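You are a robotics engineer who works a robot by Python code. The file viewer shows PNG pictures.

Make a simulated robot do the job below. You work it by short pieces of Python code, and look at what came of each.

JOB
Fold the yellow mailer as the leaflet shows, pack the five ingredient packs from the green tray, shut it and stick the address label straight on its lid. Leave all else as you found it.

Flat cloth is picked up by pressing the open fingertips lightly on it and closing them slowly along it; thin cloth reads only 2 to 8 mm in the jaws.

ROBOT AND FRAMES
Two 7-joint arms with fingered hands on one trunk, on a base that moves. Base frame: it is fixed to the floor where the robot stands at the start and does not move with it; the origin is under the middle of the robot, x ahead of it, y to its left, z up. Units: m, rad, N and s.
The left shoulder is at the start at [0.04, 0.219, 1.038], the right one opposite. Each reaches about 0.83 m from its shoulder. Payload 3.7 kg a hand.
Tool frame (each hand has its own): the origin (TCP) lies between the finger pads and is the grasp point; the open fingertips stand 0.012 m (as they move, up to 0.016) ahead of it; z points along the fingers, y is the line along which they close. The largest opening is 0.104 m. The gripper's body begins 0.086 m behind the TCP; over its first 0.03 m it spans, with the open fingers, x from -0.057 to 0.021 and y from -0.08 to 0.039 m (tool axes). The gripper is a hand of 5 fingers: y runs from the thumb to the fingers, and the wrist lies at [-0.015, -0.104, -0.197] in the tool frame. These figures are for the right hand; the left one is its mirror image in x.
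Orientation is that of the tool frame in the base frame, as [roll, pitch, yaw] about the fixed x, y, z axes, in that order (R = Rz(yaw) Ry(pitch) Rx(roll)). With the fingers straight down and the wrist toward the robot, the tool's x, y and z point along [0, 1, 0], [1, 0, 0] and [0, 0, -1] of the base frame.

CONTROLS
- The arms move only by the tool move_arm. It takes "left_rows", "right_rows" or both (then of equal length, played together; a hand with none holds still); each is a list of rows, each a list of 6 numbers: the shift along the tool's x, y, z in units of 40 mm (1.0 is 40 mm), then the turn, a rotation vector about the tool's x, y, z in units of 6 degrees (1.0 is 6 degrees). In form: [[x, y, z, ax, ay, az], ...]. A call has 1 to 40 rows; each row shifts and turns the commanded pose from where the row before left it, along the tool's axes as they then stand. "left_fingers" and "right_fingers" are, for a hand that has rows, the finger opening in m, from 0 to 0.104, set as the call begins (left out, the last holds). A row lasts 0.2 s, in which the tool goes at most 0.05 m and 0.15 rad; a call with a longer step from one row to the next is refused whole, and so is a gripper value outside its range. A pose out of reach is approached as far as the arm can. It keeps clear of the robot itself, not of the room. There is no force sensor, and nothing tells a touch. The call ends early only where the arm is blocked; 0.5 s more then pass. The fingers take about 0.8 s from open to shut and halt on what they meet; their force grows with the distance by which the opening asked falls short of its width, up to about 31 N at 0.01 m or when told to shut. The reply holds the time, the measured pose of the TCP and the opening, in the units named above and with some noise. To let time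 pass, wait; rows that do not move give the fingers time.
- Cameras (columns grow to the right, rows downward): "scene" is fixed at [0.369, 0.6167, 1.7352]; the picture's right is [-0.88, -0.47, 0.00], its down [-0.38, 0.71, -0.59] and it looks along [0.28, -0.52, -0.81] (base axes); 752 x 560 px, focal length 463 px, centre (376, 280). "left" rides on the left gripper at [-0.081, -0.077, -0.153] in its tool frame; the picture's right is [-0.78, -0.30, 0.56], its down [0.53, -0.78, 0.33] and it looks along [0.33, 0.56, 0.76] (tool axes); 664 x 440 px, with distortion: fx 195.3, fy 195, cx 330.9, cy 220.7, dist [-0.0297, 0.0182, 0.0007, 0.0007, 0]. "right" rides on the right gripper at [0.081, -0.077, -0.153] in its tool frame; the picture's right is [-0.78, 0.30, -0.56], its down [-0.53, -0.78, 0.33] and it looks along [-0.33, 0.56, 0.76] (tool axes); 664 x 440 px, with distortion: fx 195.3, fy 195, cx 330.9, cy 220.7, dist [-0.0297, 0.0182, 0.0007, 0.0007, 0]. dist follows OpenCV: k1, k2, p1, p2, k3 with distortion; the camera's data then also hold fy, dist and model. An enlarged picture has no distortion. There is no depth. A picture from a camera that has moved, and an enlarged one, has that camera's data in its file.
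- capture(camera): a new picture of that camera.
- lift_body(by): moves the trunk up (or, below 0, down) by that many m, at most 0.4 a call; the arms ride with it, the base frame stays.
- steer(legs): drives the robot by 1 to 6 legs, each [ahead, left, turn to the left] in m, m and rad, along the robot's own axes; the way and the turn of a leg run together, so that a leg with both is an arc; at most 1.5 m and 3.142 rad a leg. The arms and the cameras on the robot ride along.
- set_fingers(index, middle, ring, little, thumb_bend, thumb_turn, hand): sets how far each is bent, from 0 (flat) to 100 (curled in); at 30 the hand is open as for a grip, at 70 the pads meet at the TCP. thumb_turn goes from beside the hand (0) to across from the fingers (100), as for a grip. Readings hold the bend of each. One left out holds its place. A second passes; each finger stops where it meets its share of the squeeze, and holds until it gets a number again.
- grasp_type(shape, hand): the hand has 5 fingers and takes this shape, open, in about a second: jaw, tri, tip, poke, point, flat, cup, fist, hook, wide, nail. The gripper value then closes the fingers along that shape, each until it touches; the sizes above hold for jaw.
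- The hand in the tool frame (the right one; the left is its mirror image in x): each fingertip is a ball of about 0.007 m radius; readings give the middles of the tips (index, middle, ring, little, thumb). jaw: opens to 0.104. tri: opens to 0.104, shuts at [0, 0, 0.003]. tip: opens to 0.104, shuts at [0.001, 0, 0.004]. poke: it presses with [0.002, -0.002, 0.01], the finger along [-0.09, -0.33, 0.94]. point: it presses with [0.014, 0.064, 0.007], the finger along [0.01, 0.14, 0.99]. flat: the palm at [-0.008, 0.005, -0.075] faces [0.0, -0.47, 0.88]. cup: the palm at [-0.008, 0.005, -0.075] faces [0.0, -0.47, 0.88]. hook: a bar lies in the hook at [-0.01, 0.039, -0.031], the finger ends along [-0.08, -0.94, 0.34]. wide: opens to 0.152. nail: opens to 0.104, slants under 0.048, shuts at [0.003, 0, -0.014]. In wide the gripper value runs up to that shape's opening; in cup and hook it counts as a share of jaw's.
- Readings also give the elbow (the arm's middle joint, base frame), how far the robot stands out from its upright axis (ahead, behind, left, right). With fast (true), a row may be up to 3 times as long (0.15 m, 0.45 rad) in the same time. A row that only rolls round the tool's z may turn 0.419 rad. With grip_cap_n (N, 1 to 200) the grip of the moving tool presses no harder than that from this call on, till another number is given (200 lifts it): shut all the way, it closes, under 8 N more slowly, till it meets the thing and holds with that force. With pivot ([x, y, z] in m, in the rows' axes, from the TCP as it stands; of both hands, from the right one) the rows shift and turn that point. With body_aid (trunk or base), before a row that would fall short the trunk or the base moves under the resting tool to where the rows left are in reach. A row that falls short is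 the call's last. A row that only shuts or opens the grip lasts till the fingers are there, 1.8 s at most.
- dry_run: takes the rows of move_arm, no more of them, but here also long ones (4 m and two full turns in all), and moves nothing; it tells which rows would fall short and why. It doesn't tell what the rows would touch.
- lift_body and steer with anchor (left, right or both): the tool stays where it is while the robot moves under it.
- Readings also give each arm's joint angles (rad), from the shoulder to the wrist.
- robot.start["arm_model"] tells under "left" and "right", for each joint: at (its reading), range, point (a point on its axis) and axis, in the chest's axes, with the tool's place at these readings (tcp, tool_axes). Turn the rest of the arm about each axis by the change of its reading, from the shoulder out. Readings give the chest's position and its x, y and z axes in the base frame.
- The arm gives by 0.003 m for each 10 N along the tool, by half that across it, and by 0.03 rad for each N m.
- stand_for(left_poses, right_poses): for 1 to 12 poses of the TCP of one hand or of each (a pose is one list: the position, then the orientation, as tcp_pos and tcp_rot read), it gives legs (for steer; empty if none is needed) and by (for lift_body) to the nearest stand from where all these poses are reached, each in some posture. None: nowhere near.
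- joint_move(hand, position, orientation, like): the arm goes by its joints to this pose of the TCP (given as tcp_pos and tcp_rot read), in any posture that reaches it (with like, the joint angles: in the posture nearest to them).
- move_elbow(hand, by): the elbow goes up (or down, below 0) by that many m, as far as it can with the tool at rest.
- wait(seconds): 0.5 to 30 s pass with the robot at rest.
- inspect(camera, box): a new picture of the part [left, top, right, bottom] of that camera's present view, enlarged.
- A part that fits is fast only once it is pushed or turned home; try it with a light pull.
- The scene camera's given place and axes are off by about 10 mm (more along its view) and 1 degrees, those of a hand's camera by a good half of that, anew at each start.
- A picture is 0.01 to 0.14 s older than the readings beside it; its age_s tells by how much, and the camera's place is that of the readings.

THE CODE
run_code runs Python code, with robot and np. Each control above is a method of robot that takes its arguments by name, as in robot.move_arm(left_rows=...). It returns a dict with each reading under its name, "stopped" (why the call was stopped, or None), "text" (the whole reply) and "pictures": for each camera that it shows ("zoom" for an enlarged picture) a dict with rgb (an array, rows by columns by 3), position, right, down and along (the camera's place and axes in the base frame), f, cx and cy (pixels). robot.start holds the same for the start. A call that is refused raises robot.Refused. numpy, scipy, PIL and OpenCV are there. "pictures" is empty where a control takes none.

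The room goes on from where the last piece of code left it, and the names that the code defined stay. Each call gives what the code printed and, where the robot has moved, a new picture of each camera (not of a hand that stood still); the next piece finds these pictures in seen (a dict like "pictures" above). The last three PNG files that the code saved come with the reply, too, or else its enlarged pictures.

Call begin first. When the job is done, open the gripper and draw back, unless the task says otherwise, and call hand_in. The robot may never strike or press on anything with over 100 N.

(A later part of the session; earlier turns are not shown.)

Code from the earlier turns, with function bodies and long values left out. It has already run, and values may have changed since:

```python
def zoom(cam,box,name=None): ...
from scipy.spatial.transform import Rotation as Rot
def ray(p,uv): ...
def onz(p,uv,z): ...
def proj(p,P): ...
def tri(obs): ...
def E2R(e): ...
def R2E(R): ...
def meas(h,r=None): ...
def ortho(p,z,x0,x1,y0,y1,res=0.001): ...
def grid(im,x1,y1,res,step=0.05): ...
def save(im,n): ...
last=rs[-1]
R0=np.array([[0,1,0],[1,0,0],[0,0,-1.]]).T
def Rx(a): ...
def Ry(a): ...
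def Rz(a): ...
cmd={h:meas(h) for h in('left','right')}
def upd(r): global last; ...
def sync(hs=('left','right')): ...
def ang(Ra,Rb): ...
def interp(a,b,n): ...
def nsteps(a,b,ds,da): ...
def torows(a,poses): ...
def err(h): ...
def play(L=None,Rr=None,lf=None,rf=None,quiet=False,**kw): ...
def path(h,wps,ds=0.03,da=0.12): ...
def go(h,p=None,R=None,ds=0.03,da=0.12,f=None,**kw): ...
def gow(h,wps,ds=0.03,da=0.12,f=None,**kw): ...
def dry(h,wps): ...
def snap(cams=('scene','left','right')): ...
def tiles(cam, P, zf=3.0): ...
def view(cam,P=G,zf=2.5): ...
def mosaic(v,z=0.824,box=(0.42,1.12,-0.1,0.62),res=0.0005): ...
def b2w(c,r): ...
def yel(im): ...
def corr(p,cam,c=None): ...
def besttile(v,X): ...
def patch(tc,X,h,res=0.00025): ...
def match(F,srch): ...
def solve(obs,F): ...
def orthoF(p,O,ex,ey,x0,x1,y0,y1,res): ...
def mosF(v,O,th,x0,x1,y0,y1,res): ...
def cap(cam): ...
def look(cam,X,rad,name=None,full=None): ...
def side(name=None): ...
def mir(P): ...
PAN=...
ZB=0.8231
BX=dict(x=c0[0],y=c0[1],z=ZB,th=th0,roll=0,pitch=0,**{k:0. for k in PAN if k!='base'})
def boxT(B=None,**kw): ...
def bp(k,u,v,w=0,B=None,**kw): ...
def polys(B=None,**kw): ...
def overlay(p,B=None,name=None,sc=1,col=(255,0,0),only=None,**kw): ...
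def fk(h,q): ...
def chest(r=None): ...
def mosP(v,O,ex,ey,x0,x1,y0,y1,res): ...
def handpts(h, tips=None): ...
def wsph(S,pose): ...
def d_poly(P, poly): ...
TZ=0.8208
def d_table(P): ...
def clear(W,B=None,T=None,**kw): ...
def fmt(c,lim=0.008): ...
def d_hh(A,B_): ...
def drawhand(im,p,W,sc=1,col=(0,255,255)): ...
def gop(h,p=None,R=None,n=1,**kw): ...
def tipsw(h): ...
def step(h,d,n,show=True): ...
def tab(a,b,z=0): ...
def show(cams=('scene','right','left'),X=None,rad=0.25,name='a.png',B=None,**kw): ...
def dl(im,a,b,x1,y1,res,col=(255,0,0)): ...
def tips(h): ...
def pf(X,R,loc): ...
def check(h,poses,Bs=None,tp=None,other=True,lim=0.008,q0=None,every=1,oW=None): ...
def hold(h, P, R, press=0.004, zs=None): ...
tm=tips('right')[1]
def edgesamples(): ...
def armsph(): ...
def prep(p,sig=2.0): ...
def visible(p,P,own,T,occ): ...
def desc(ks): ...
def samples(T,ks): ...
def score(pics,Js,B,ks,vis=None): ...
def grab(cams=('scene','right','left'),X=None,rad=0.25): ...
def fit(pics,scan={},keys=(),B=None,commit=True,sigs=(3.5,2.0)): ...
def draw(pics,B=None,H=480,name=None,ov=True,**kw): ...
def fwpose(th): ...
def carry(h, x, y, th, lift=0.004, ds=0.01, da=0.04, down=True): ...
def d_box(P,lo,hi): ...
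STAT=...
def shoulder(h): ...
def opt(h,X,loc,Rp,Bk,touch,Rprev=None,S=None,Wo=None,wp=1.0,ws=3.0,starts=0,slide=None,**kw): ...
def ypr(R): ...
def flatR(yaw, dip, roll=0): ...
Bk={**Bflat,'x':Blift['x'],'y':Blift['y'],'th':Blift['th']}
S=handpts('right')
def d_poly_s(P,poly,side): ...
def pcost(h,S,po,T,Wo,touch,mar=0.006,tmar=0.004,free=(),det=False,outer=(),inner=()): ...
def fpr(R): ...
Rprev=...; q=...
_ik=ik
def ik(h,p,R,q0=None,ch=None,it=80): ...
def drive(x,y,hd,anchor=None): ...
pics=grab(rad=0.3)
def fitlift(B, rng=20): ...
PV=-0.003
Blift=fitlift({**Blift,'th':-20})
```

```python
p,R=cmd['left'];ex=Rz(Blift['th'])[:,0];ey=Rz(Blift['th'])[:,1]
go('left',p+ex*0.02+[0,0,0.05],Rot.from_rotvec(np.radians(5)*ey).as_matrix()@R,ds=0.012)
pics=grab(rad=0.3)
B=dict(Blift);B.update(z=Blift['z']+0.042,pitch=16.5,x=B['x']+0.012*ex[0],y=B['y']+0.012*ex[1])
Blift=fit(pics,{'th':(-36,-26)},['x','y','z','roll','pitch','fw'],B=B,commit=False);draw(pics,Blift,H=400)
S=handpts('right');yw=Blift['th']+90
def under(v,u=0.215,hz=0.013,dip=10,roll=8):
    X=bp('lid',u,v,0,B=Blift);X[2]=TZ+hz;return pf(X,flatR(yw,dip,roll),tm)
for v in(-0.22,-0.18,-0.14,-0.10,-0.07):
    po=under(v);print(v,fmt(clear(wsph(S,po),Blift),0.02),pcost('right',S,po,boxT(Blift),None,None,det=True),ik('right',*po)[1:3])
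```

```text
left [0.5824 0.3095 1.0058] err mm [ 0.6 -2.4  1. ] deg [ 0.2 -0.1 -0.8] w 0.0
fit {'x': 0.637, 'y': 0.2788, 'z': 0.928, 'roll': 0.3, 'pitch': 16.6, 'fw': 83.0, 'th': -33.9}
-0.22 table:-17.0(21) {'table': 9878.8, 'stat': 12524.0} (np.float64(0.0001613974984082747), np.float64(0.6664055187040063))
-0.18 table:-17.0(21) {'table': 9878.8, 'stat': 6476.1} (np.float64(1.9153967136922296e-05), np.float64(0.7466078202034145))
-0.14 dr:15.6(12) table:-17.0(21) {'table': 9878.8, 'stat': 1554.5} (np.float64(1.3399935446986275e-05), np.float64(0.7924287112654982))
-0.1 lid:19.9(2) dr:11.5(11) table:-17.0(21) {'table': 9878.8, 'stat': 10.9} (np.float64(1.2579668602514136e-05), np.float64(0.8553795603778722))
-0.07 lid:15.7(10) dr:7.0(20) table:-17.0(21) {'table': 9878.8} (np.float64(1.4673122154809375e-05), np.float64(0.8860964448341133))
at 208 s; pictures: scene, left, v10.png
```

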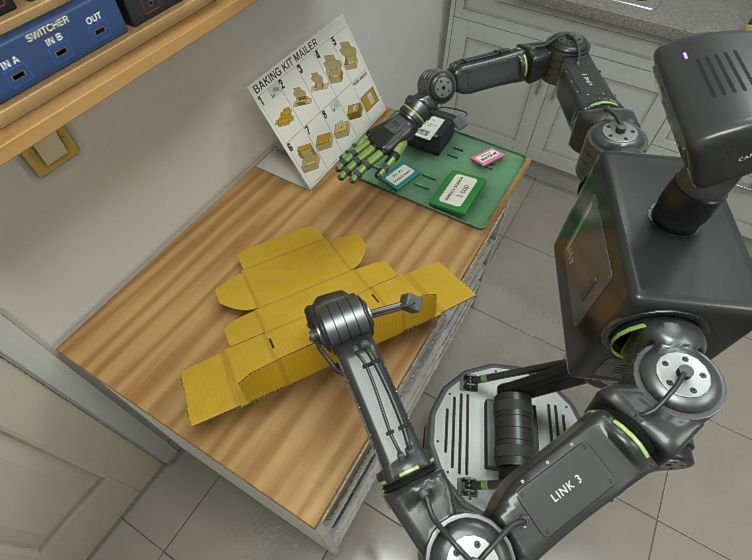

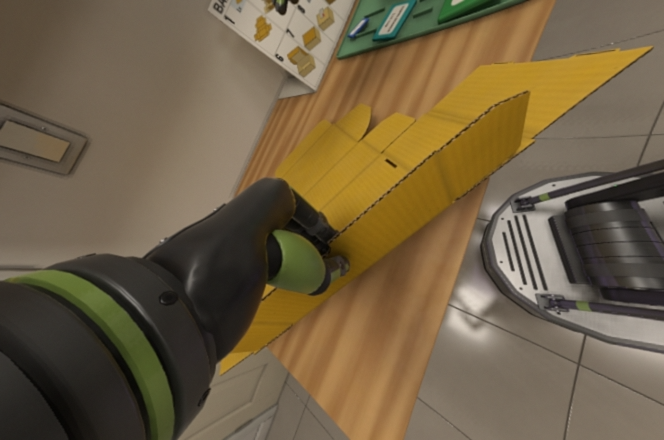

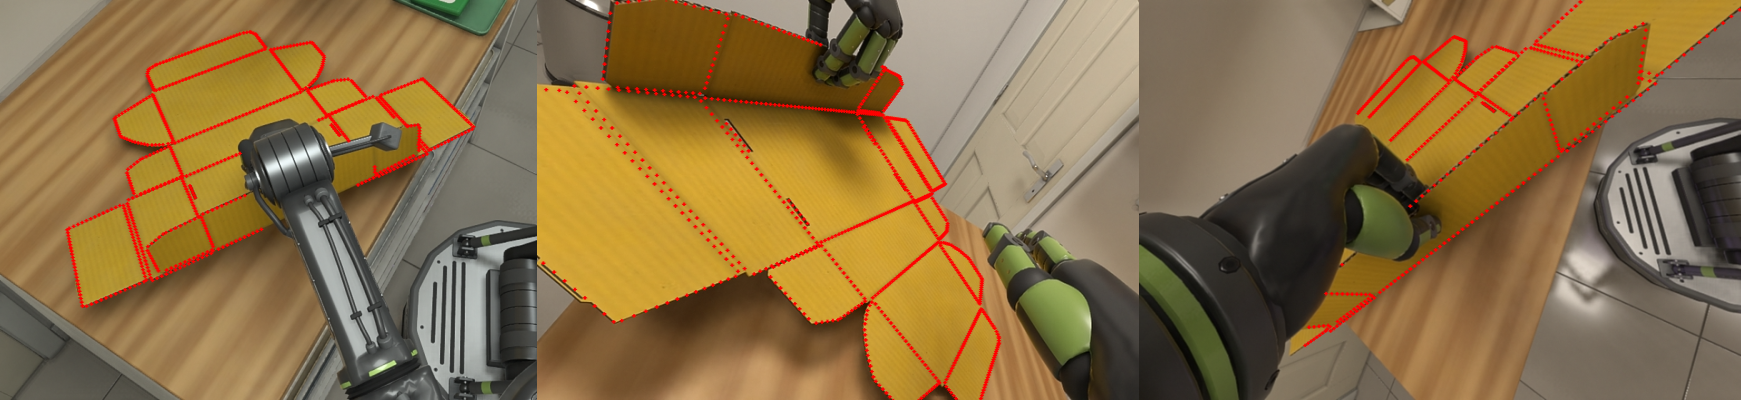

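```python
for v,dip,hz in[(-0.23,30,0.02),(-0.19,26,0.014),(-0.15,22,0.013),(-0.12,19,0.013),(-0.10,17,0.014),(-0.08,16,0.015)]:
    po=under(v,u=0.2,dip=dip,hz=hz,roll=5);W=wsph(S,po);print(v,fmt(clear(W,Blift),0.02),pcost('right',S,po,boxT(Blift),None,None,det=True),W[W[:,4]==21].round(3)[[0,-1]])
print(flatR(0,0),tm)
```

```text
-0.23 table:12.5(1) {} [[ 0.56  -0.182  0.918  0.036 21.   ]
 [ 0.532 -0.226  0.962  0.046 21.   ]]
-0.19 table:6.0(3) {} [[ 0.58  -0.153  0.899  0.036 21.   ]
 [ 0.55  -0.199  0.938  0.046 21.   ]]
-0.15 dr:12.4(12) table:2.4(3) {'table': 5.2} [[ 0.6   -0.123  0.883  0.036 21.   ]
 [ 0.569 -0.171  0.919  0.046 21.   ]]
-0.12 dr:7.0(12) table:0.4(3) {'table': 28.6} [[ 0.615 -0.1    0.873  0.036 21.   ]
 [ 0.583 -0.15   0.906  0.046 21.   ]]
-0.1 lid:19.9(12) dr:4.2(12) table:0.2(3) {'dr': 6.4, 'table': 47.8} [[ 0.626 -0.084  0.866  0.036 21.   ]
 [ 0.593 -0.135  0.897  0.046 21.   ]]
-0.08 lid:14.9(12) dr:-0.4(20) ir:18.8(22) table:0.5(3) {'dr': 160.3, 'table': 84.9} [[ 0.637 -0.068  0.864  0.036 21.   ]
 [ 0.604 -0.12   0.894  0.046 21.   ]]
[[ 0.      0.7193  0.6947]
 [ 1.      0.      0.    ]
 [ 0.      0.6947 -0.7193]] [-0.0106  0.1064 -0.0194]
at 208 s; pictures: none, as the robot has not moved
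```

```python
tm=tips('right')[1];print(tips('right'))
seq=[under(v,u=0.2,dip=dip,hz=hz,roll=0) for v,dip,hz in[(-0.24,32,0.07),(-0.23,30,0.022),(-0.19,26,0.017),(-0.15,22,0.016),(-0.12,19,0.016),(-0.10,17,0.017),(-0.085,15,0.019)]]
ps_=path('right',seq[:1]);B0=dict(BX);BX.update(Blift);check('right',ps_+seq[1:],lim=0.015,every=2);print(dry('right',seq)[:200])
```

```text
[[ 0.0125  0.0961 -0.0255]
 [-0.0118  0.106  -0.0191]
 [-0.0331  0.0978 -0.0243]
 [-0.054   0.0733 -0.0326]
 [ 0.0395  0.0562 -0.0468]]
0 {} [ 0.699 -0.062  0.999] ik 0.0 m 0.48  
2 {} [ 0.67  -0.074  0.956] ik 0.0 m 0.38  
4 {} [ 0.64  -0.086  0.914] ik 0.0 m 0.30  
6 {} [ 0.611 -0.097  0.871] ik 0.0 m 0.26  
8 {} [ 0.603 -0.094  0.799] ik 0.0 m 0.38  
10 {} [ 0.652 -0.022  0.779] ik 0.0 m 0.57 dr:7.6(12) table:9.0(1) 
12 {} [0.683 0.024 0.773] ik 0.0 m 0.71 dr:-1.4(13) table:4.2(14) 
13 {} [0.692 0.039 0.772] ik 0.0 m 0.76 lid:10.7(12) dr:-2.9(13) table:1.8(14) 
every row is in reach
right fingertips at the last pose, as now bent (base frame): [[0.722, 0.105, 0.84], [0.748, 0.101, 0.839], [0.761, 0.081, 0.84], [0.764, 0.048, 0.836], [0.674, 0.082, 0.839]]
at 208 s; pictures: scene
```

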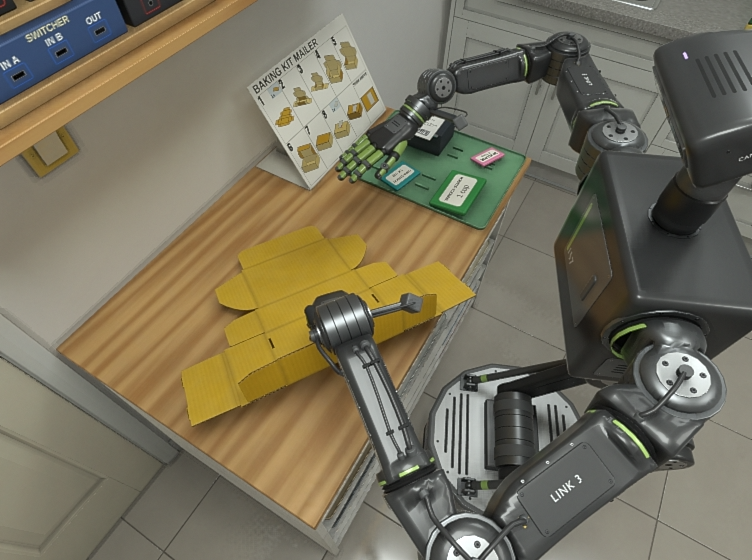

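```python
seq=[under(v,u=0.2,dip=dip,hz=hz,roll=2) for v,dip,hz in[(-0.24,32,0.07),(-0.23,30,0.024),(-0.19,26,0.019),(-0.15,22,0.018),(-0.12,20,0.018),(-0.10,18,0.02),(-0.085,16,0.026)]]
gow('right',seq[:1]);gop('right',*seq[1],ds=0.02);gow('right',seq[2:],ds=0.012)
pics=grab(('scene','left'),rad=0.3);Blift=fit(pics,{},['x','y','z','th','roll','pitch','fw','dr'],B=Blift,commit=False);draw(pics,Blift,H=400)
# lower the left: front crease onto the table
fc=bp('base',-0.0765,0,0,B=Blift)
Tn=boxT(Blift)['fw'];rel=(Tn[0].T@(cmd['left'][0]-Tn[1]),Tn[0].T@cmd['left'][1])
def Bfront(pitch,h=0.0):
    B=dict(Blift);B.update(pitch=pitch,roll=0);d=np.array([fc[0],fc[1],ZB+h])-bp('base',-0.0765,0,0,B=B);B['x']+=d[0];B['y']+=d[1];B['z']+=d[2];return B
def Lpose(B): T=boxT(B)['fw'];return (T[0]@rel[0]+T[1],T[0]@rel[1])
B1=Bfront(-7,0.002);print(Lpose(B1)[0],ypr(Lpose(B1)[1]),fmt(clear(wsph(S,cmd['right']),B1),0.02))
```

```text
right [ 0.5922 -0.1015  0.8504] err mm [-2.  -0.1 -0.1] deg [0.1 0.1 0. ] w 0.096
right [ 0.6018 -0.0897  0.8012] err mm [1.2 2.2 0.2] deg [-0.  0.  0.] w 0.096
right [0.6884 0.0424 0.7787] err mm [-0.8  2.9 -1.9] deg [-0.2 -0.   0.2] w 0.096
fit {'x': 0.6387, 'y': 0.2801, 'z': 0.9288, 'th': -31.5, 'roll': -0.7, 'pitch': 16.4, 'fw': 81.3, 'dr': 0.8}
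[0.5624 0.3229 0.8782] [-43. -18.   4.] bw:-5.2(10) ebr:-8.8(14) lid:-5.2(10) dr:-9.8(12) table:12.1(14)
at 215 s; pictures: scene, right, v11.png
```

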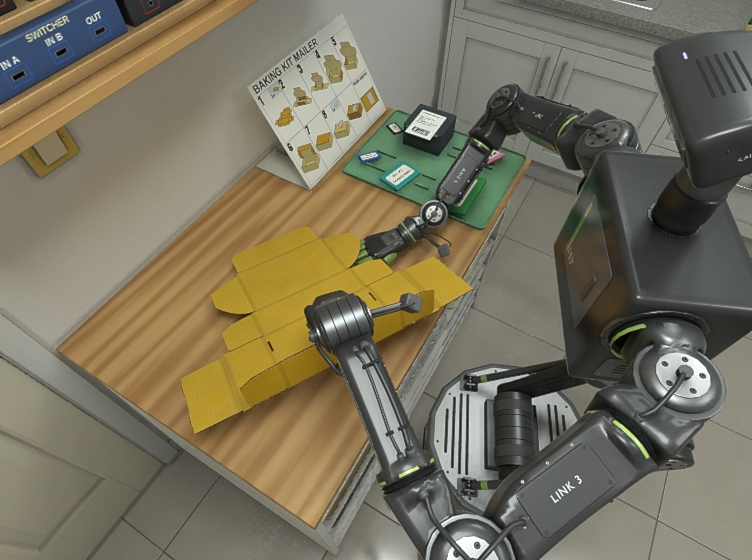

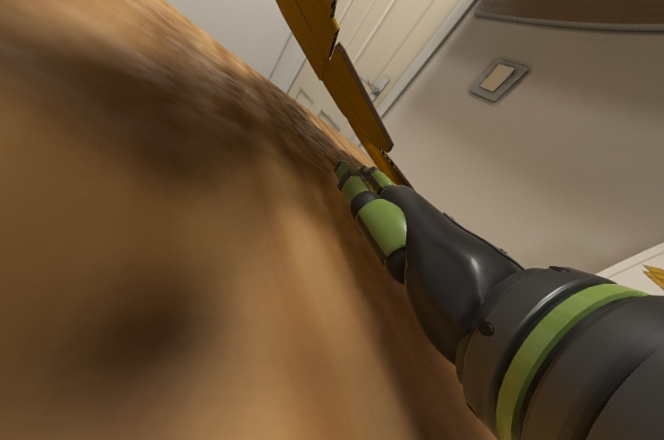

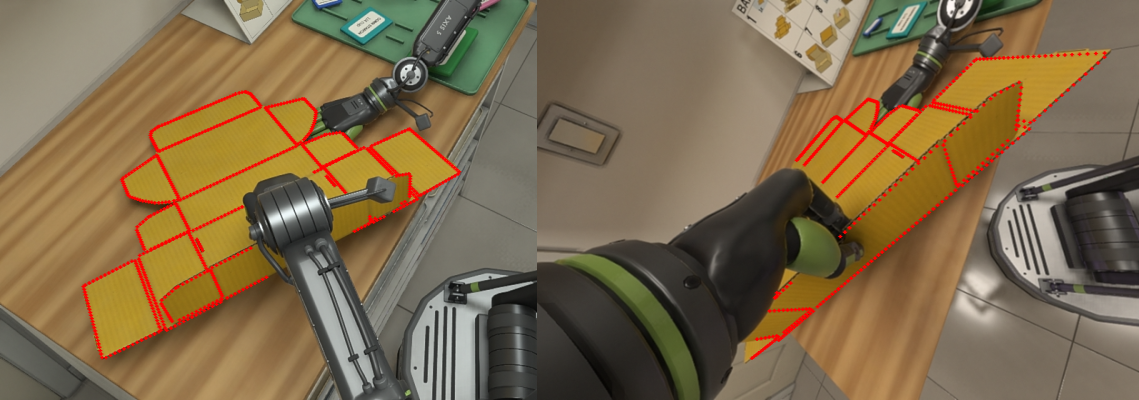

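```python
B1=Bfront(-13.5,0.002);yw=Blift['th']+90
X=bp('lid',0.215,-0.075,0,B=B1);X[2]=TZ+0.05;R1=pf(X,flatR(yw,9,-6),tm)
print(fmt(clear(wsph(S,R1),B1),0.02),ypr(Lpose(B1)[1]))
Ls=[Lpose(Bfront(p_,h_)) for p_,h_ in zip(np.linspace(Blift['pitch'],-13.5,16),np.linspace(fc[2]-ZB,0.003,16))][1:]
# keep the hand's pitch milder than the box's
Ls=[(p_,Rot.from_rotvec(Rot.from_matrix(R_@cmd['left'][1].T).as_rotvec()*0.7).as_matrix()@cmd['left'][1]) for p_,R_ in Ls]
print(dry('left',Ls[4::5])[:100])
play(L=Ls,Rr=interp(cmd['right'],R1,15))
pics=grab(('scene','left'),rad=0.3);B1=fit(pics,{'th':(-38,-26),'pitch':(-16,-5)},['x','y','z','roll','fw','dr'],B=B1,commit=False);draw(pics,B1,H=400)
```

```text
bw:15.7(4) ebr:11.5(4) lid:2.9(10) dr:-1.8(10) table:16.5(14) [-43. -24.   6.]
every row is in reach
left fingertips at the last pose, as now bent (base frame): [[0.56, 0.317, 0.8
left [0.5588 0.3248 0.8789] err mm [ 1.4 -1.2  1.6] deg [ 0.4 -0.1 -0.9] w 0.0
right [0.7381 0.0461 0.7955] err mm [1.4 3.1 1.9] deg [-0.2 -0.1 -0. ] w 0.0001
fit {'x': 0.6342, 'y': 0.2799, 'z': 0.8421, 'roll': -1.0, 'fw': 80.8, 'dr': 0.9, 'th': -31.8, 'pitch': -11.6}
at 219 s; pictures: scene, right, left, v12.png
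```

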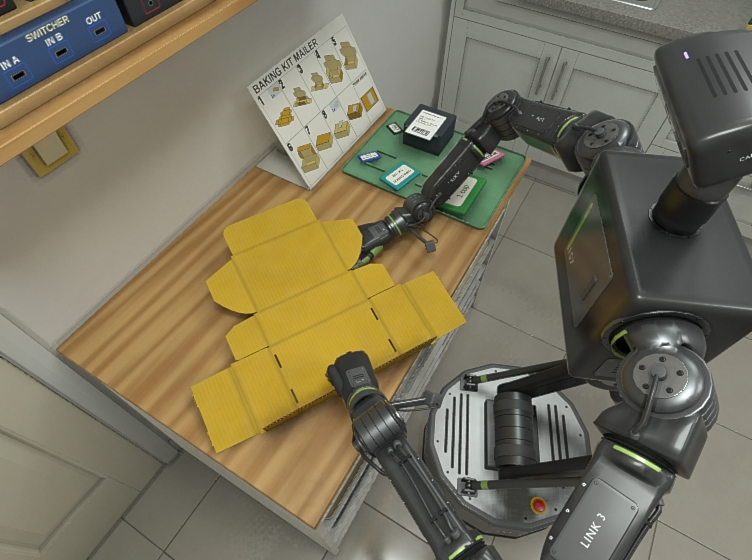

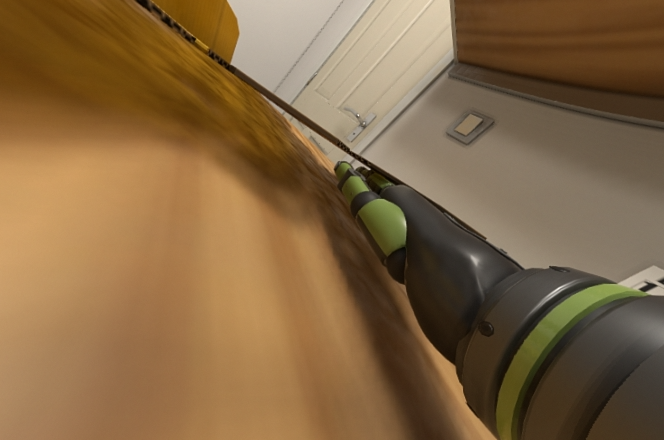

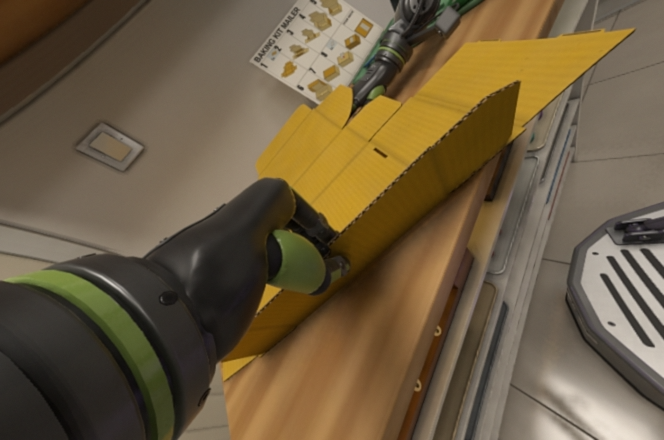

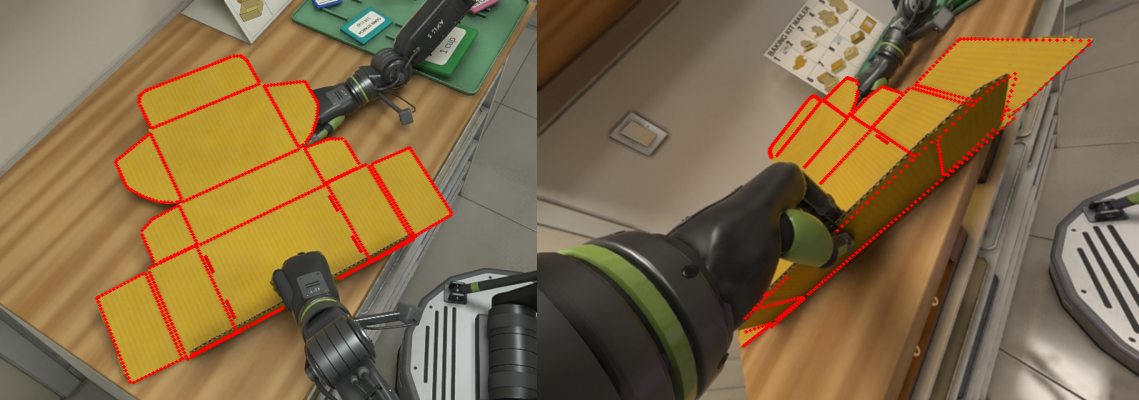

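```python
go('left',f=0.05,grip_cap_n=200)
p,R=cmd['left'];go('left',p-R[:,2]*0.06,ds=0.015)
sync('left')
RHo=Rz(B1['th']-15)@R0
X=bp('base',0.01,-0.045,0,B=B1)
go('left',X+[0,0,0.10],RHo,f=0.06)
pics=grab(('scene','left'),rad=0.3);B1=fit(pics,{'th':(-38,-26),'fw':(70,100)},['x','y','z','roll','pitch','dr'],B=B1,commit=False);draw(pics,B1,H=400)
print(tips('left'))
```

```text
left [0.5589 0.3245 0.879 ] err mm [ 1.5 -1.5  1.7] deg [ 0.3 -0.1 -1. ] w 0.0501
left [0.5463 0.3319 0.9356] err mm [ 3.2 -2.4  0.6] deg [ 0.4 -0.1 -0.9] w 0.0501
left [0.6183 0.2365 0.9457] err mm [-0.3 -0.1  0.8] deg [-0.2  0.1 -0.1] w 0.0579
fit {'x': 0.6339, 'y': 0.2829, 'z': 0.8386, 'roll': -0.7, 'pitch': -12.9, 'dr': 0.8, 'th': -32.2, 'fw': 88.2}
[[-0.0056  0.0367  0.0036]
 [ 0.0113  0.0369  0.0041]
 [ 0.0282  0.0381  0.0011]
 [ 0.0427  0.0404 -0.012 ]
 [-0.0005 -0.0365  0.003 ]]
at 224 s; pictures: scene, left, v13.png
```

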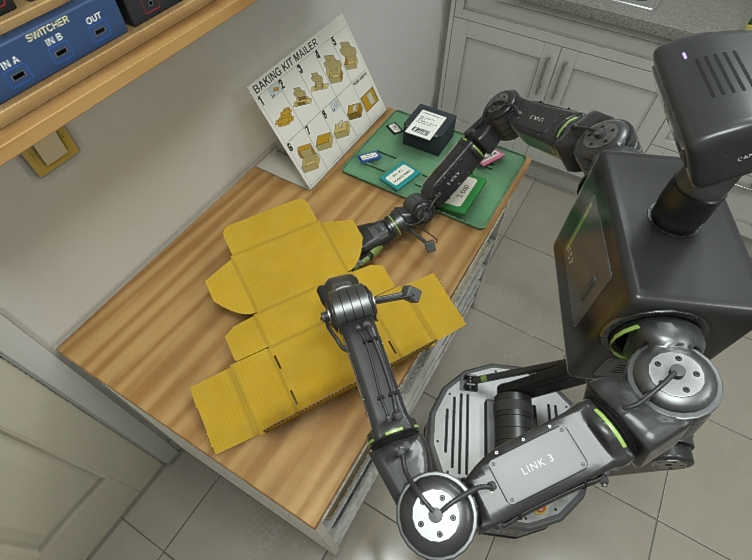

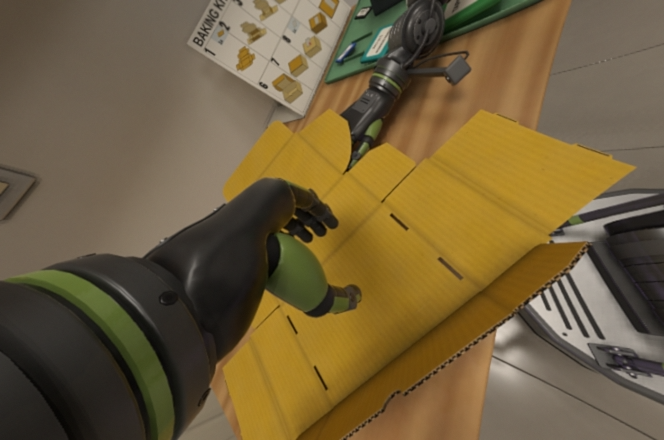

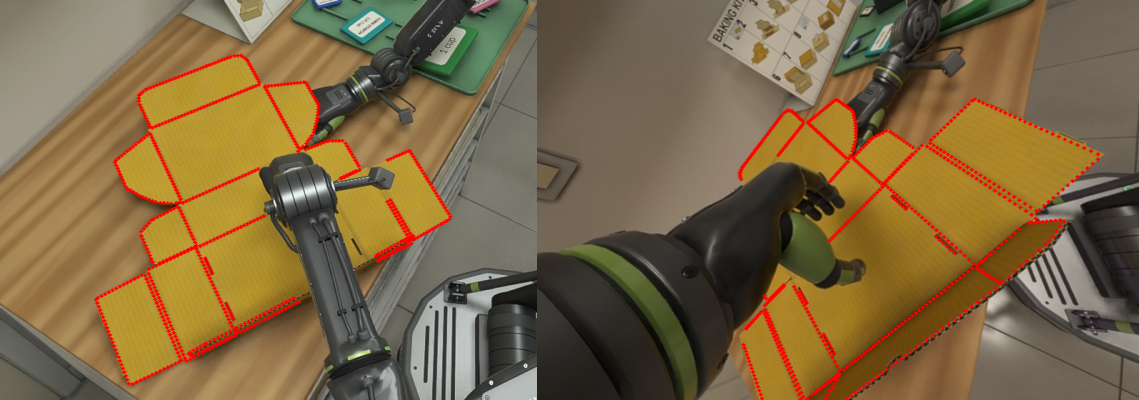

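```python
fc=bp('base',-0.0765,0,0,B=B1);cc=fc+Rz(B1['th'])[:,0]*0.0765
BX.update(x=cc[0],y=cc[1],z=ZB,th=B1['th'],roll=0,pitch=0,fw=88,bw=28,lid=0,dr=5)
X=bp('base',0.008,-0.045,0)
go('left',X+[0,0,0.045],ds=0.015)
go('left',X+[0,0,0.011-0.005],ds=0.005)
pics=grab(('scene','left'),rad=0.3);fit(pics,{'bw':(15,45),'lid':(-15,15),'dr':(-5,35)},['x','y','th','fw','ebr']);draw(pics,H=400)
```

```text
left [0.6159 0.2393 0.8714] err mm [-2.4 -0.2  3.3] deg [-0.3  0.1 -0.1] w 0.0579
left [0.6182 0.2385 0.8364] err mm [-0.1 -1.   7.3] deg [-0.4 -0.5 -0.2] w 0.0585
fit {'x': 0.6348, 'y': 0.2832, 'th': -32.5, 'fw': 86.6, 'ebr': -0.6, 'bw': 25.1, 'lid': 3.9, 'dr': 0.8}
at 228 s; pictures: scene, left, v14.png
```

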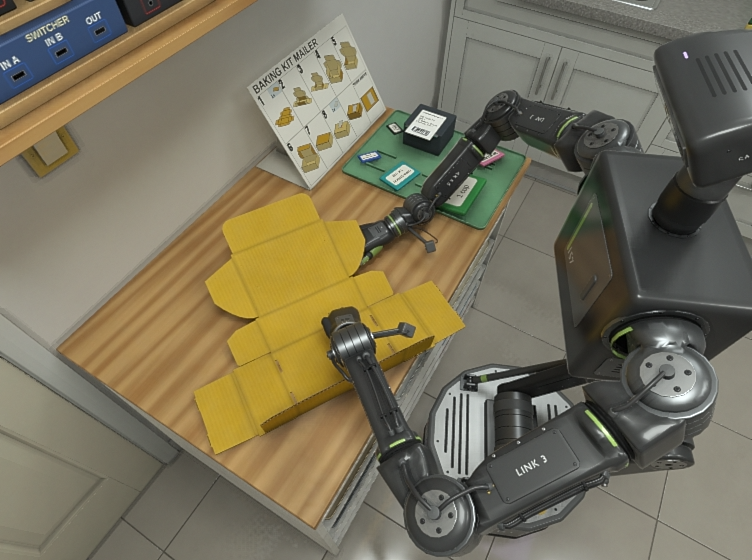

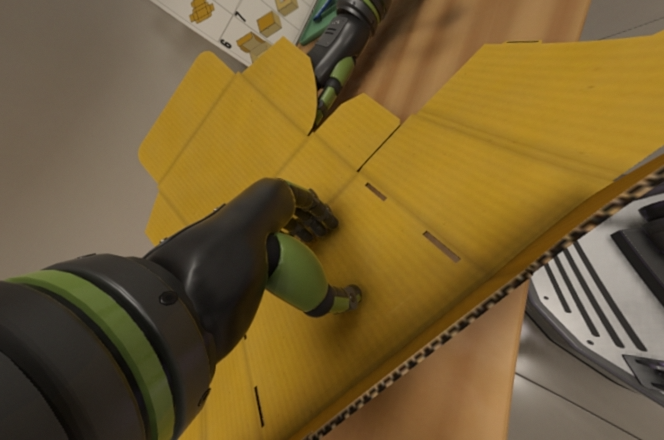

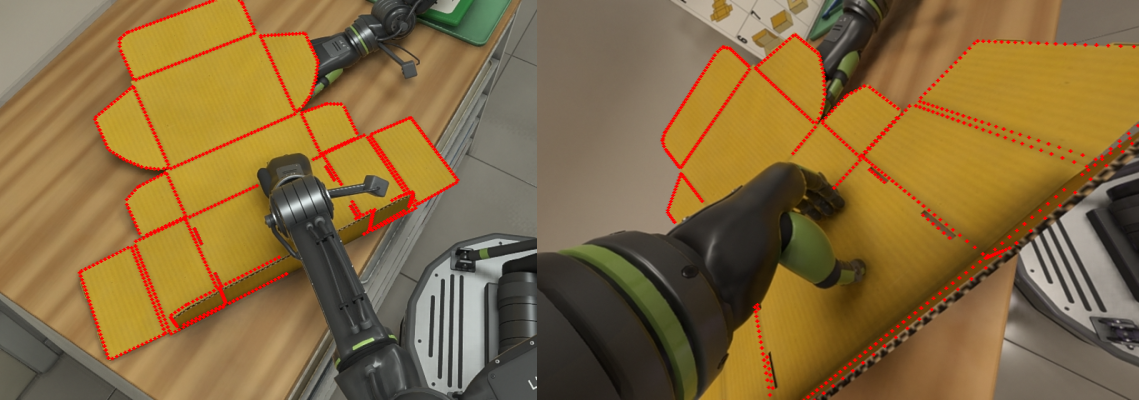

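```python
def rel_to(k,po,**kw): R,t=boxT(**kw)[k];return (R.T@(po[0]-t),R.T@po[1])
def abs_of(k,rl,**kw): R,t=boxT(**kw)[k];return (R@rl[0]+t,R@rl[1])
rl=rel_to('bw',cmd['right']);print(rl[0],fmt(clear(wsph(handpts('right'),meas('right'))),0.02))
angs=np.arange(29,122,4.)
sweep=[abs_of('bw',rl,bw=a) for a in angs]
check('right',sweep,[dict(bw=a) for a in angs],lim=0.02,every=3)
print(dry('right',sweep)[:300])
for a in(80,90,100,110,120): print(a,fmt(clear(wsph(handpts('left'),meas('left')),bw=a,lid=8),0.02))
```

```text
[ 0.1894 -0.1478 -0.0853] bw:10.4(4) ebr:10.8(4) lid:-2.5(10) dr:-5.1(20) table:16.9(14)
0 {'bw': 29.0} [0.738 0.042 0.803] ik 0.0 m 0.58 bw:11.7(4) ebr:11.4(4) lid:-2.3(10) dr:-5.1(10) 
3 {'bw': 41.0} [0.739 0.042 0.833] ik 0.0 m 0.70 bw:11.7(4) ebr:11.4(4) lid:-2.3(10) dr:-5.1(10) 
6 {'bw': 53.0} [0.735 0.044 0.862] ik 0.0 m 0.57 bw:11.7(4) ebr:11.4(4) lid:-2.3(10) dr:-5.1(10) 
9 {'bw': 65.0} [0.725 0.05  0.889] ik 0.0 m 0.45 bw:11.7(4) ebr:11.4(4) lid:-2.3(10) dr:-5.1(10) 
12 {'bw': 77.0} [0.711 0.059 0.914] ik 0.0 m 0.36 bw:11.7(4) ebr:11.4(4) lid:-2.3(10) dr:-5.1(10) 
15 {'bw': 89.0} [0.694 0.07  0.935] ik 0.0 m 0.29 bw:11.7(4) ebr:11.4(4) lid:-2.3(10) dr:-5.1(10) 
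18 {'bw': 101.0} [0.672 0.084 0.95 ] ik 0.0 m 0.25 bw:11.7(4) ebr:11.4(4) lid:-2.3(10) dr:-5.1(10) 
21 {'bw': 113.0} [0.649 0.099 0.96 ] ik 0.0 m 0.25 bw:11.7(4) ebr:11.4(4) lid:-2.3(10) dr:-5.1(10) ('hh', (np.float64(15.8), 0, 20))
23 {'bw': 121.0} [0.633 0.109 0.964] ik 0.0 m 0.26 bw:11.7(4) ebr:11.4(4) lid:-2.3(10) dr:-5.1(10) ('hh', (np.float64(8.9), 0, 20))
every row is in reach
right fingertips at the last pose, as now bent (base frame): [[0.607, 0.205, 0.933], [0.608, 0.218, 0.955], [0.601, 0.211, 0.976], [0.59, 0.19, 1.0], [0.592, 0.16, 0.908]]
80 base:2.2(4) bw:10.0(11) table:4.5(4)
90 base:2.2(4) bw:1.2(11) lid:13.4(11) table:4.5(4)
100 base:2.2(4) bw:-8.0(11) lid:0.5(11) table:4.5(4)
110 base:2.2(4) bw:-9.6(12) lid:-12.8(20) tuck:13.2(21) table:4.5(4)
120 base:2.2(4) bw:-8.4(13) lid:-24.7(21) dr:19.2(22) tuck:-33.1(21) table:4.5(4)
at 228 s; pictures: scene
```

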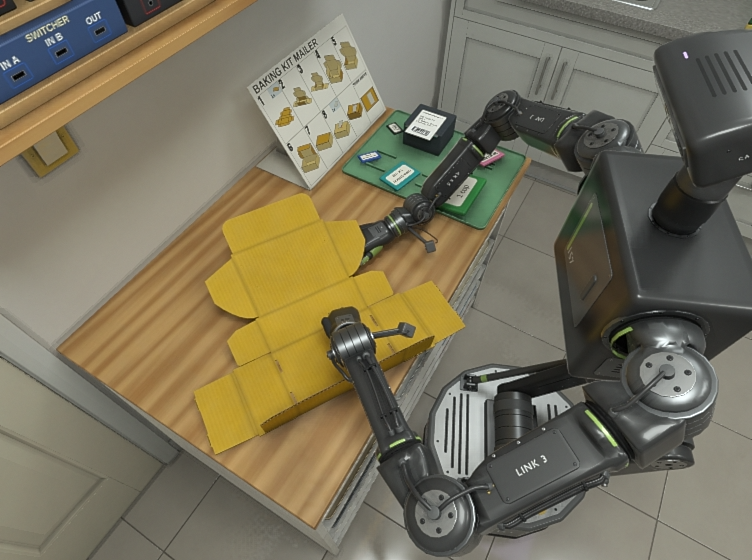

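```python
play(Rr=[abs_of('bw',rl,bw=a) for a in np.arange(28,86,3.)])
print(err('left'))
BX['bw']=85
pics=grab(('scene','left'),X=bp('base',0.03,0,0.1),rad=0.3);fit(pics,{'bw':(70,95),'lid':(-10,25),'dr':(-5,35),'tuck':(-10,10)},['x','y','th','fw','ebr']);draw(pics,H=400)
```

```text
right [0.6997 0.0663 0.9285] err mm [-0.2 -0.1  0.3] deg [ 0.  -0.3 -0. ] w 0.0001
(array([-0.0013, -0.0006,  0.0066]), array([-0.2782, -0.3393, -0.0131]))
fit {'x': 0.6337, 'y': 0.2844, 'th': -32.5, 'fw': 86.9, 'ebr': 0.8, 'bw': 86.2, 'lid': 2.5, 'dr': 5.7, 'tuck': 2.5}
at 233 s; pictures: scene, right, v15.png
```

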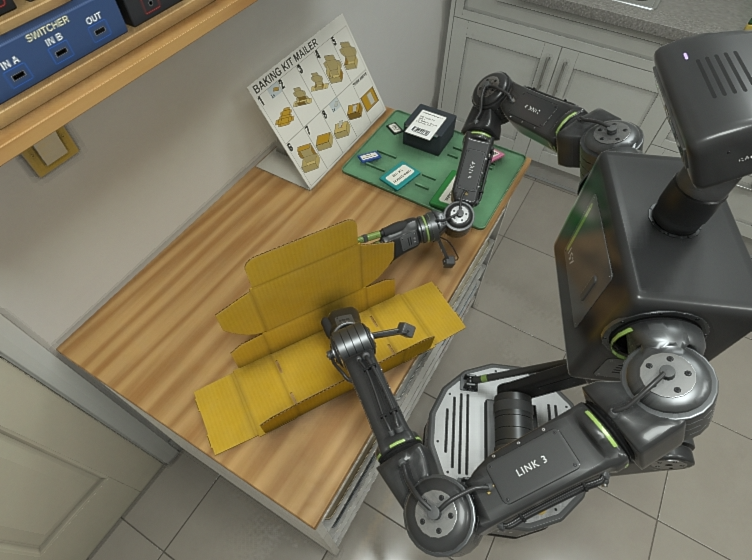

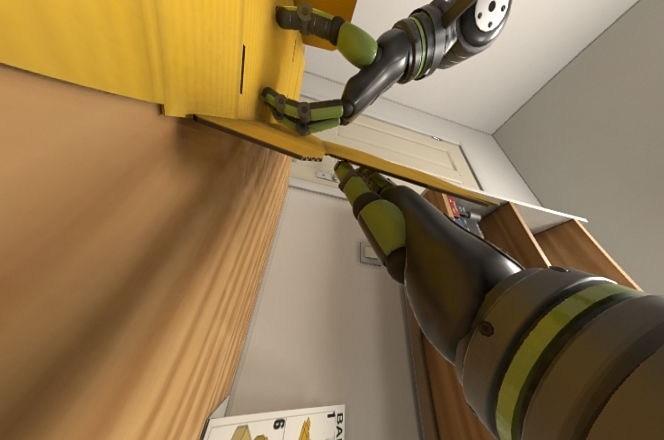

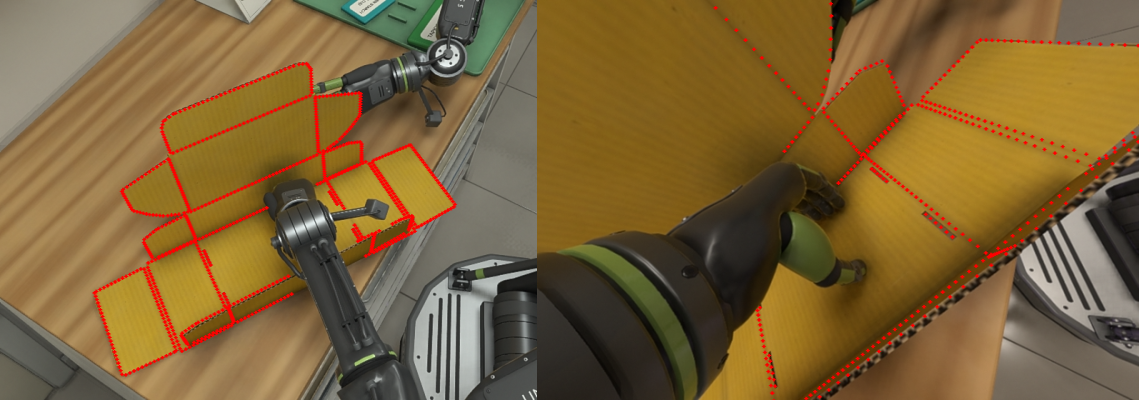

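```python
play(Rr=[abs_of('bw',rl,bw=a) for a in np.arange(81,56,-4.)]);BX.update(bw=58,lid=1,dr=1,tuck=0)
go('left',cmd['left'][0]+[0,0,0.02],ds=0.01);sync('left');go('left',cmd['left'][0]+[0,0,0.085])
pics=grab(('scene','left'),X=bp('base',0.03,0,0.1),rad=0.3);fit(pics,{'bw':(45,75),'lid':(-10,10)},['x','y','th','fw','dr','tuck']);draw(pics,H=400)
RHo=Rz(BX['th'])@Ry(3)@R0
X=bp('base',-0.056,-0.08,0)
for a in(90,118,124): print(a,fmt(clear(wsph(handpts('left'),(X+[0,0,0.012],RHo)),bw=a,lid=5),0.03))
print(dry('left',[(X+[0,0,0.105],RHo),(X+[0,0,0.012],RHo)])[:100])
```

```text
right [0.7336 0.0492 0.8714] err mm [2.6 2.1 0.1] deg [-0.1 -0.   0. ] w 0.0961
left [0.6161 0.2396 0.8509] err mm [-2.2  0.1  1.8] deg [-0.2  0.1 -0. ] w 0.0596
left [0.613  0.2429 0.937 ] err mm [-3.1  3.3  1.1] deg [ 0.1 -0.1  0. ] w 0.06
fit {'x': 0.6244, 'y': 0.2929, 'th': -36.6, 'fw': 87.2, 'dr': 0.5, 'tuck': 1.5, 'bw': 54.0, 'lid': -4.0}
90 base:-1.5(1) fw:-5.4(14) efr:18.1(14) sr:27.1(0) table:0.8(1)
118 base:-1.5(1) fw:-5.4(14) efr:18.1(14) lid:27.3(11) sr:27.1(0) table:0.8(1)
124 base:-1.5(1) fw:-5.4(14) bw:26.8(11) efr:18.1(14) lid:13.0(20) dr:21.8(20) tuck:-0.0(21) sr:27.1(0) table:0.8(1)
every row is in reach
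left fingertips at the last pose, as now bent (base frame): [[0.558, 0.236, 0.
at 237 s; pictures: scene, right, left, v16.png
```

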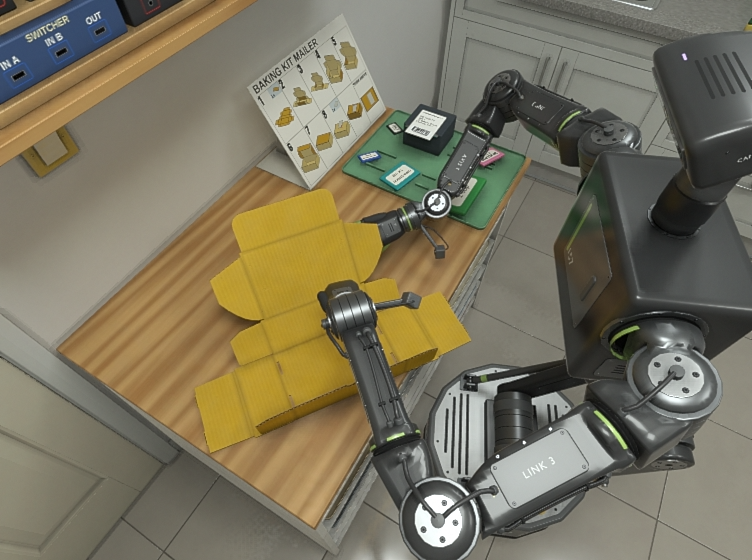

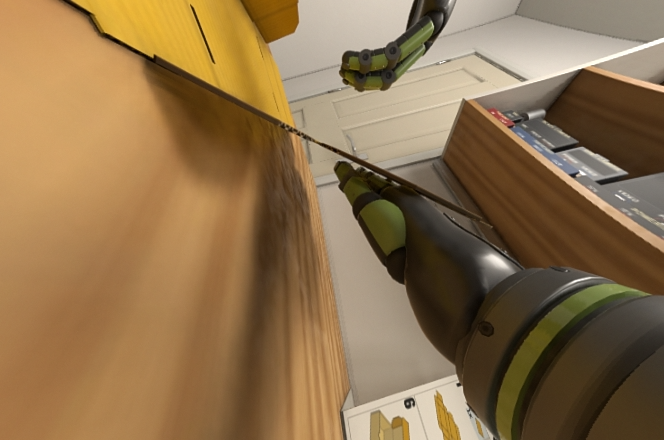

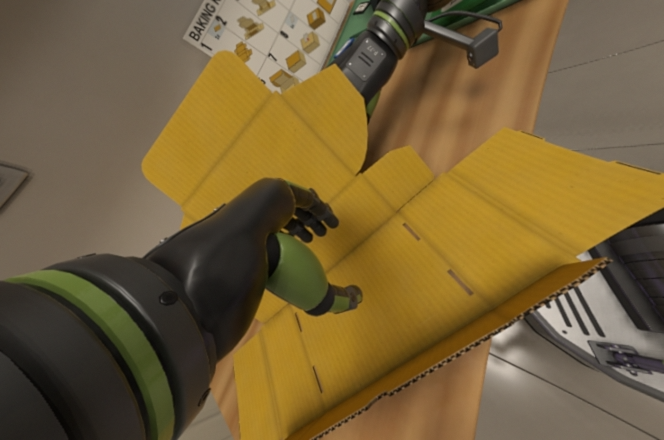

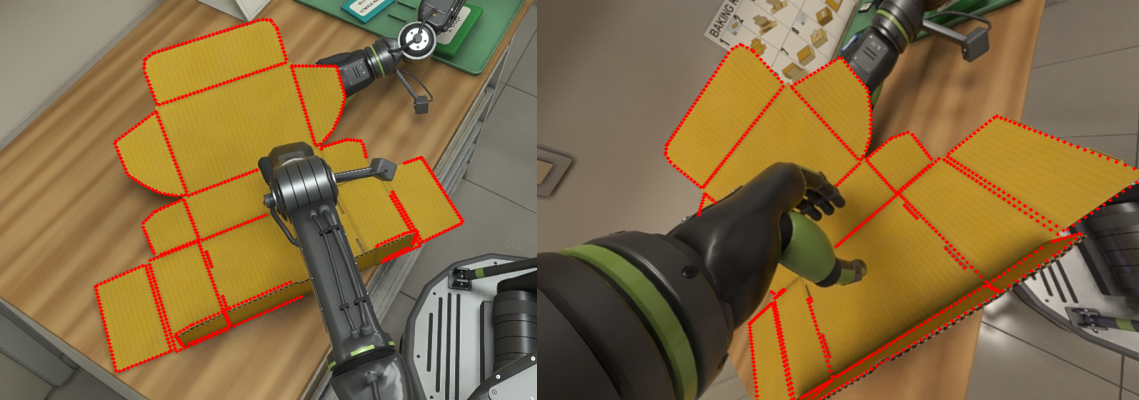

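```python
RHo=Rz(BX['th'])@Ry(3)@R0
X=bp('base',-0.078,-0.075,0)
go('left',X+[0,0,0.115],RHo,f=0.1)
gop('left',X+[0,0,0.10])
for a in(90,118,124): print(a,fmt(clear(wsph(handpts('left'),(X+[0,0,0.014],RHo)),bw=a,lid=5),0.03))
go('left',X+[0,0,0.03],ds=0.015)
hold('left',X,RHo,press=0.005)
pics=grab(('scene','left'),X=bp('base',0.03,0,0.1),rad=0.3);fit(pics,{'bw':(45,75)},['x','y','th','fw','lid']);draw(pics,H=400)
print(rel_to('bw',cmd['right'])[0],rl[0])
```

```text
left [0.5206 0.2795 0.9357] err mm [ 3.5  0.3 -2.4] deg [-0.1  0.2  0.1] w 0.0982
left [0.5167 0.2792 0.9248] err mm [-0.4 -0.   1.7] deg [ 0.2 -0.2  0.1] w 0.0982
90 base:0.1(1) fw:13.2(14) table:2.4(1)
118 base:0.1(1) fw:13.2(14) table:2.4(1)
124 base:0.1(1) fw:13.2(14) lid:28.9(20) tuck:18.1(21) table:2.4(1)
left [0.5153 0.2771 0.8542] err mm [-1.8 -2.1  1.1] deg [ 0.1 -0.1  0.1] w 0.0982
left hold err [0.9 1.4 4.3] [-0.2 -0.9 -0.4] tips z [830.2 830.3 834.5 851.8 836.6]
fit {'x': 0.6197, 'y': 0.2976, 'th': -38.6, 'fw': 85.6, 'lid': 0.2, 'bw': 48.5}
[ 0.2231 -0.1262 -0.093 ] [ 0.1894 -0.1478 -0.0853]
at 243 s; pictures: scene, left, v17.png
```

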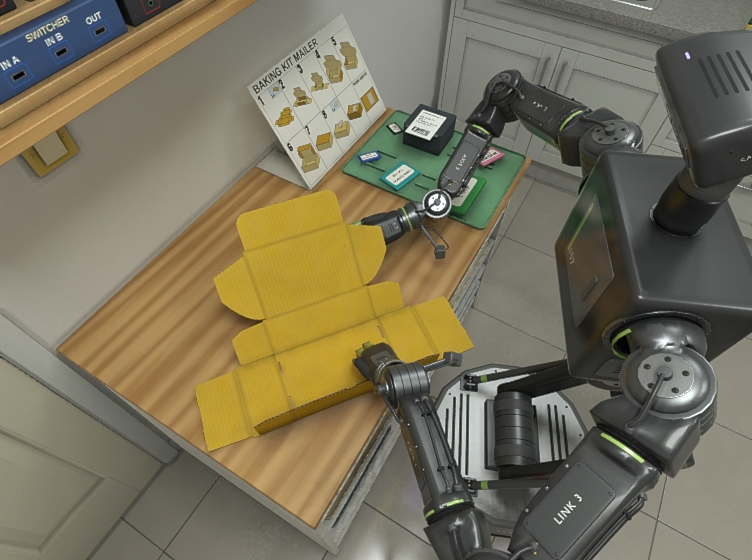

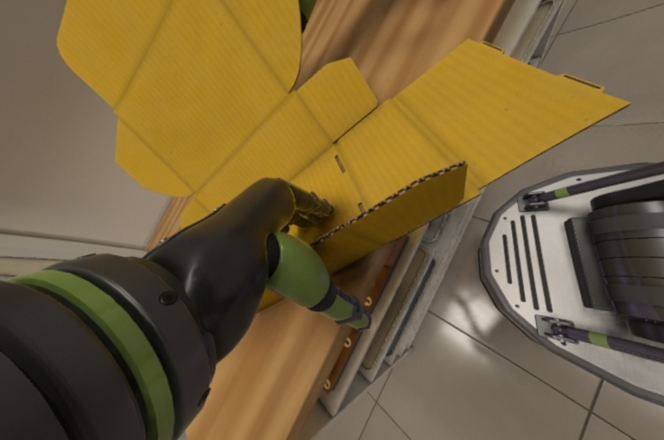

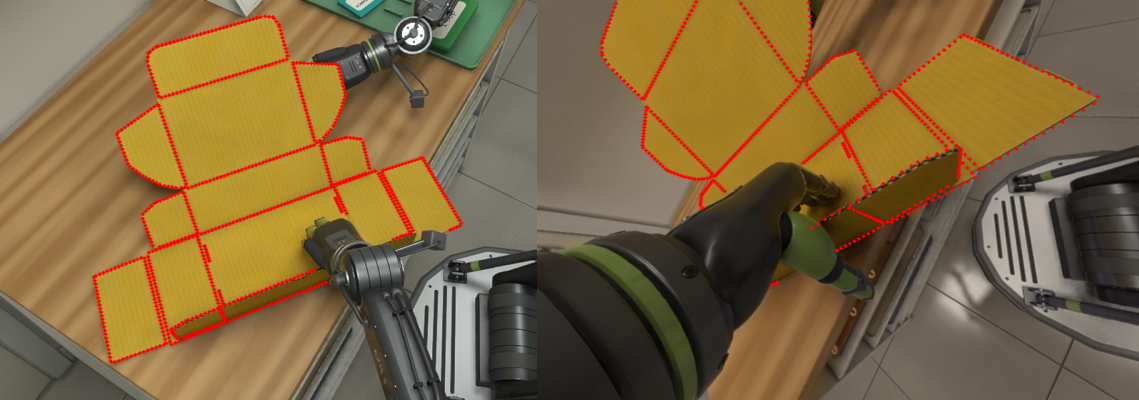

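```python
rl2=(rl[0]+[0.01,0.008,0],rl[1])
go('right',*abs_of('bw',rl2,bw=50),ds=0.012)
play(Rr=[abs_of('bw',rl2,bw=a) for a in np.arange(54,119,4.)])
BX.update(bw=118)
pics=grab(('scene','left'),X=bp('base',0.0,0,0.1),rad=0.3);fit(pics,{'bw':(100,130),'lid':(-10,25),'dr':(-5,35)},['x','y','th','tuck']);draw(pics,H=400)
play(Rr=[abs_of('bw',rl2,bw=a) for a in np.arange(114,68,-4.)]);BX.update(bw=88,dr=1,lid=0)
pics=grab(('scene','left'),X=bp('base',0.0,0,0.1),rad=0.3);fit(pics,{'bw':(70,105),'lid':(-10,25)},['x','y','th','tuck','dr']);draw(pics,H=400)
```

```text
right [0.7053 0.0533 0.8605] err mm [ 0.3  2.9 -1.9] deg [-0.3 -0.3  0.1] w 0.0958
right [0.6077 0.134  0.9722] err mm [1.7 4.4 0.5] deg [-0.3 -0.3 -0. ] w 0.0
fit {'x': 0.6199, 'y': 0.2977, 'th': -38.7, 'tuck': 0.2, 'bw': 118.3, 'lid': -0.2, 'dr': 11.1}
right [0.6884 0.0659 0.9097] err mm [0.8 1.6 0.3] deg [-0.1  0.1  0.1] w 0.0
fit {'x': 0.619, 'y': 0.2978, 'th': -38.7, 'tuck': 6.4, 'dr': 4.1, 'bw': 74.6, 'lid': -0.6}
at 251 s; pictures: scene, right, v18.png, v19.png
```

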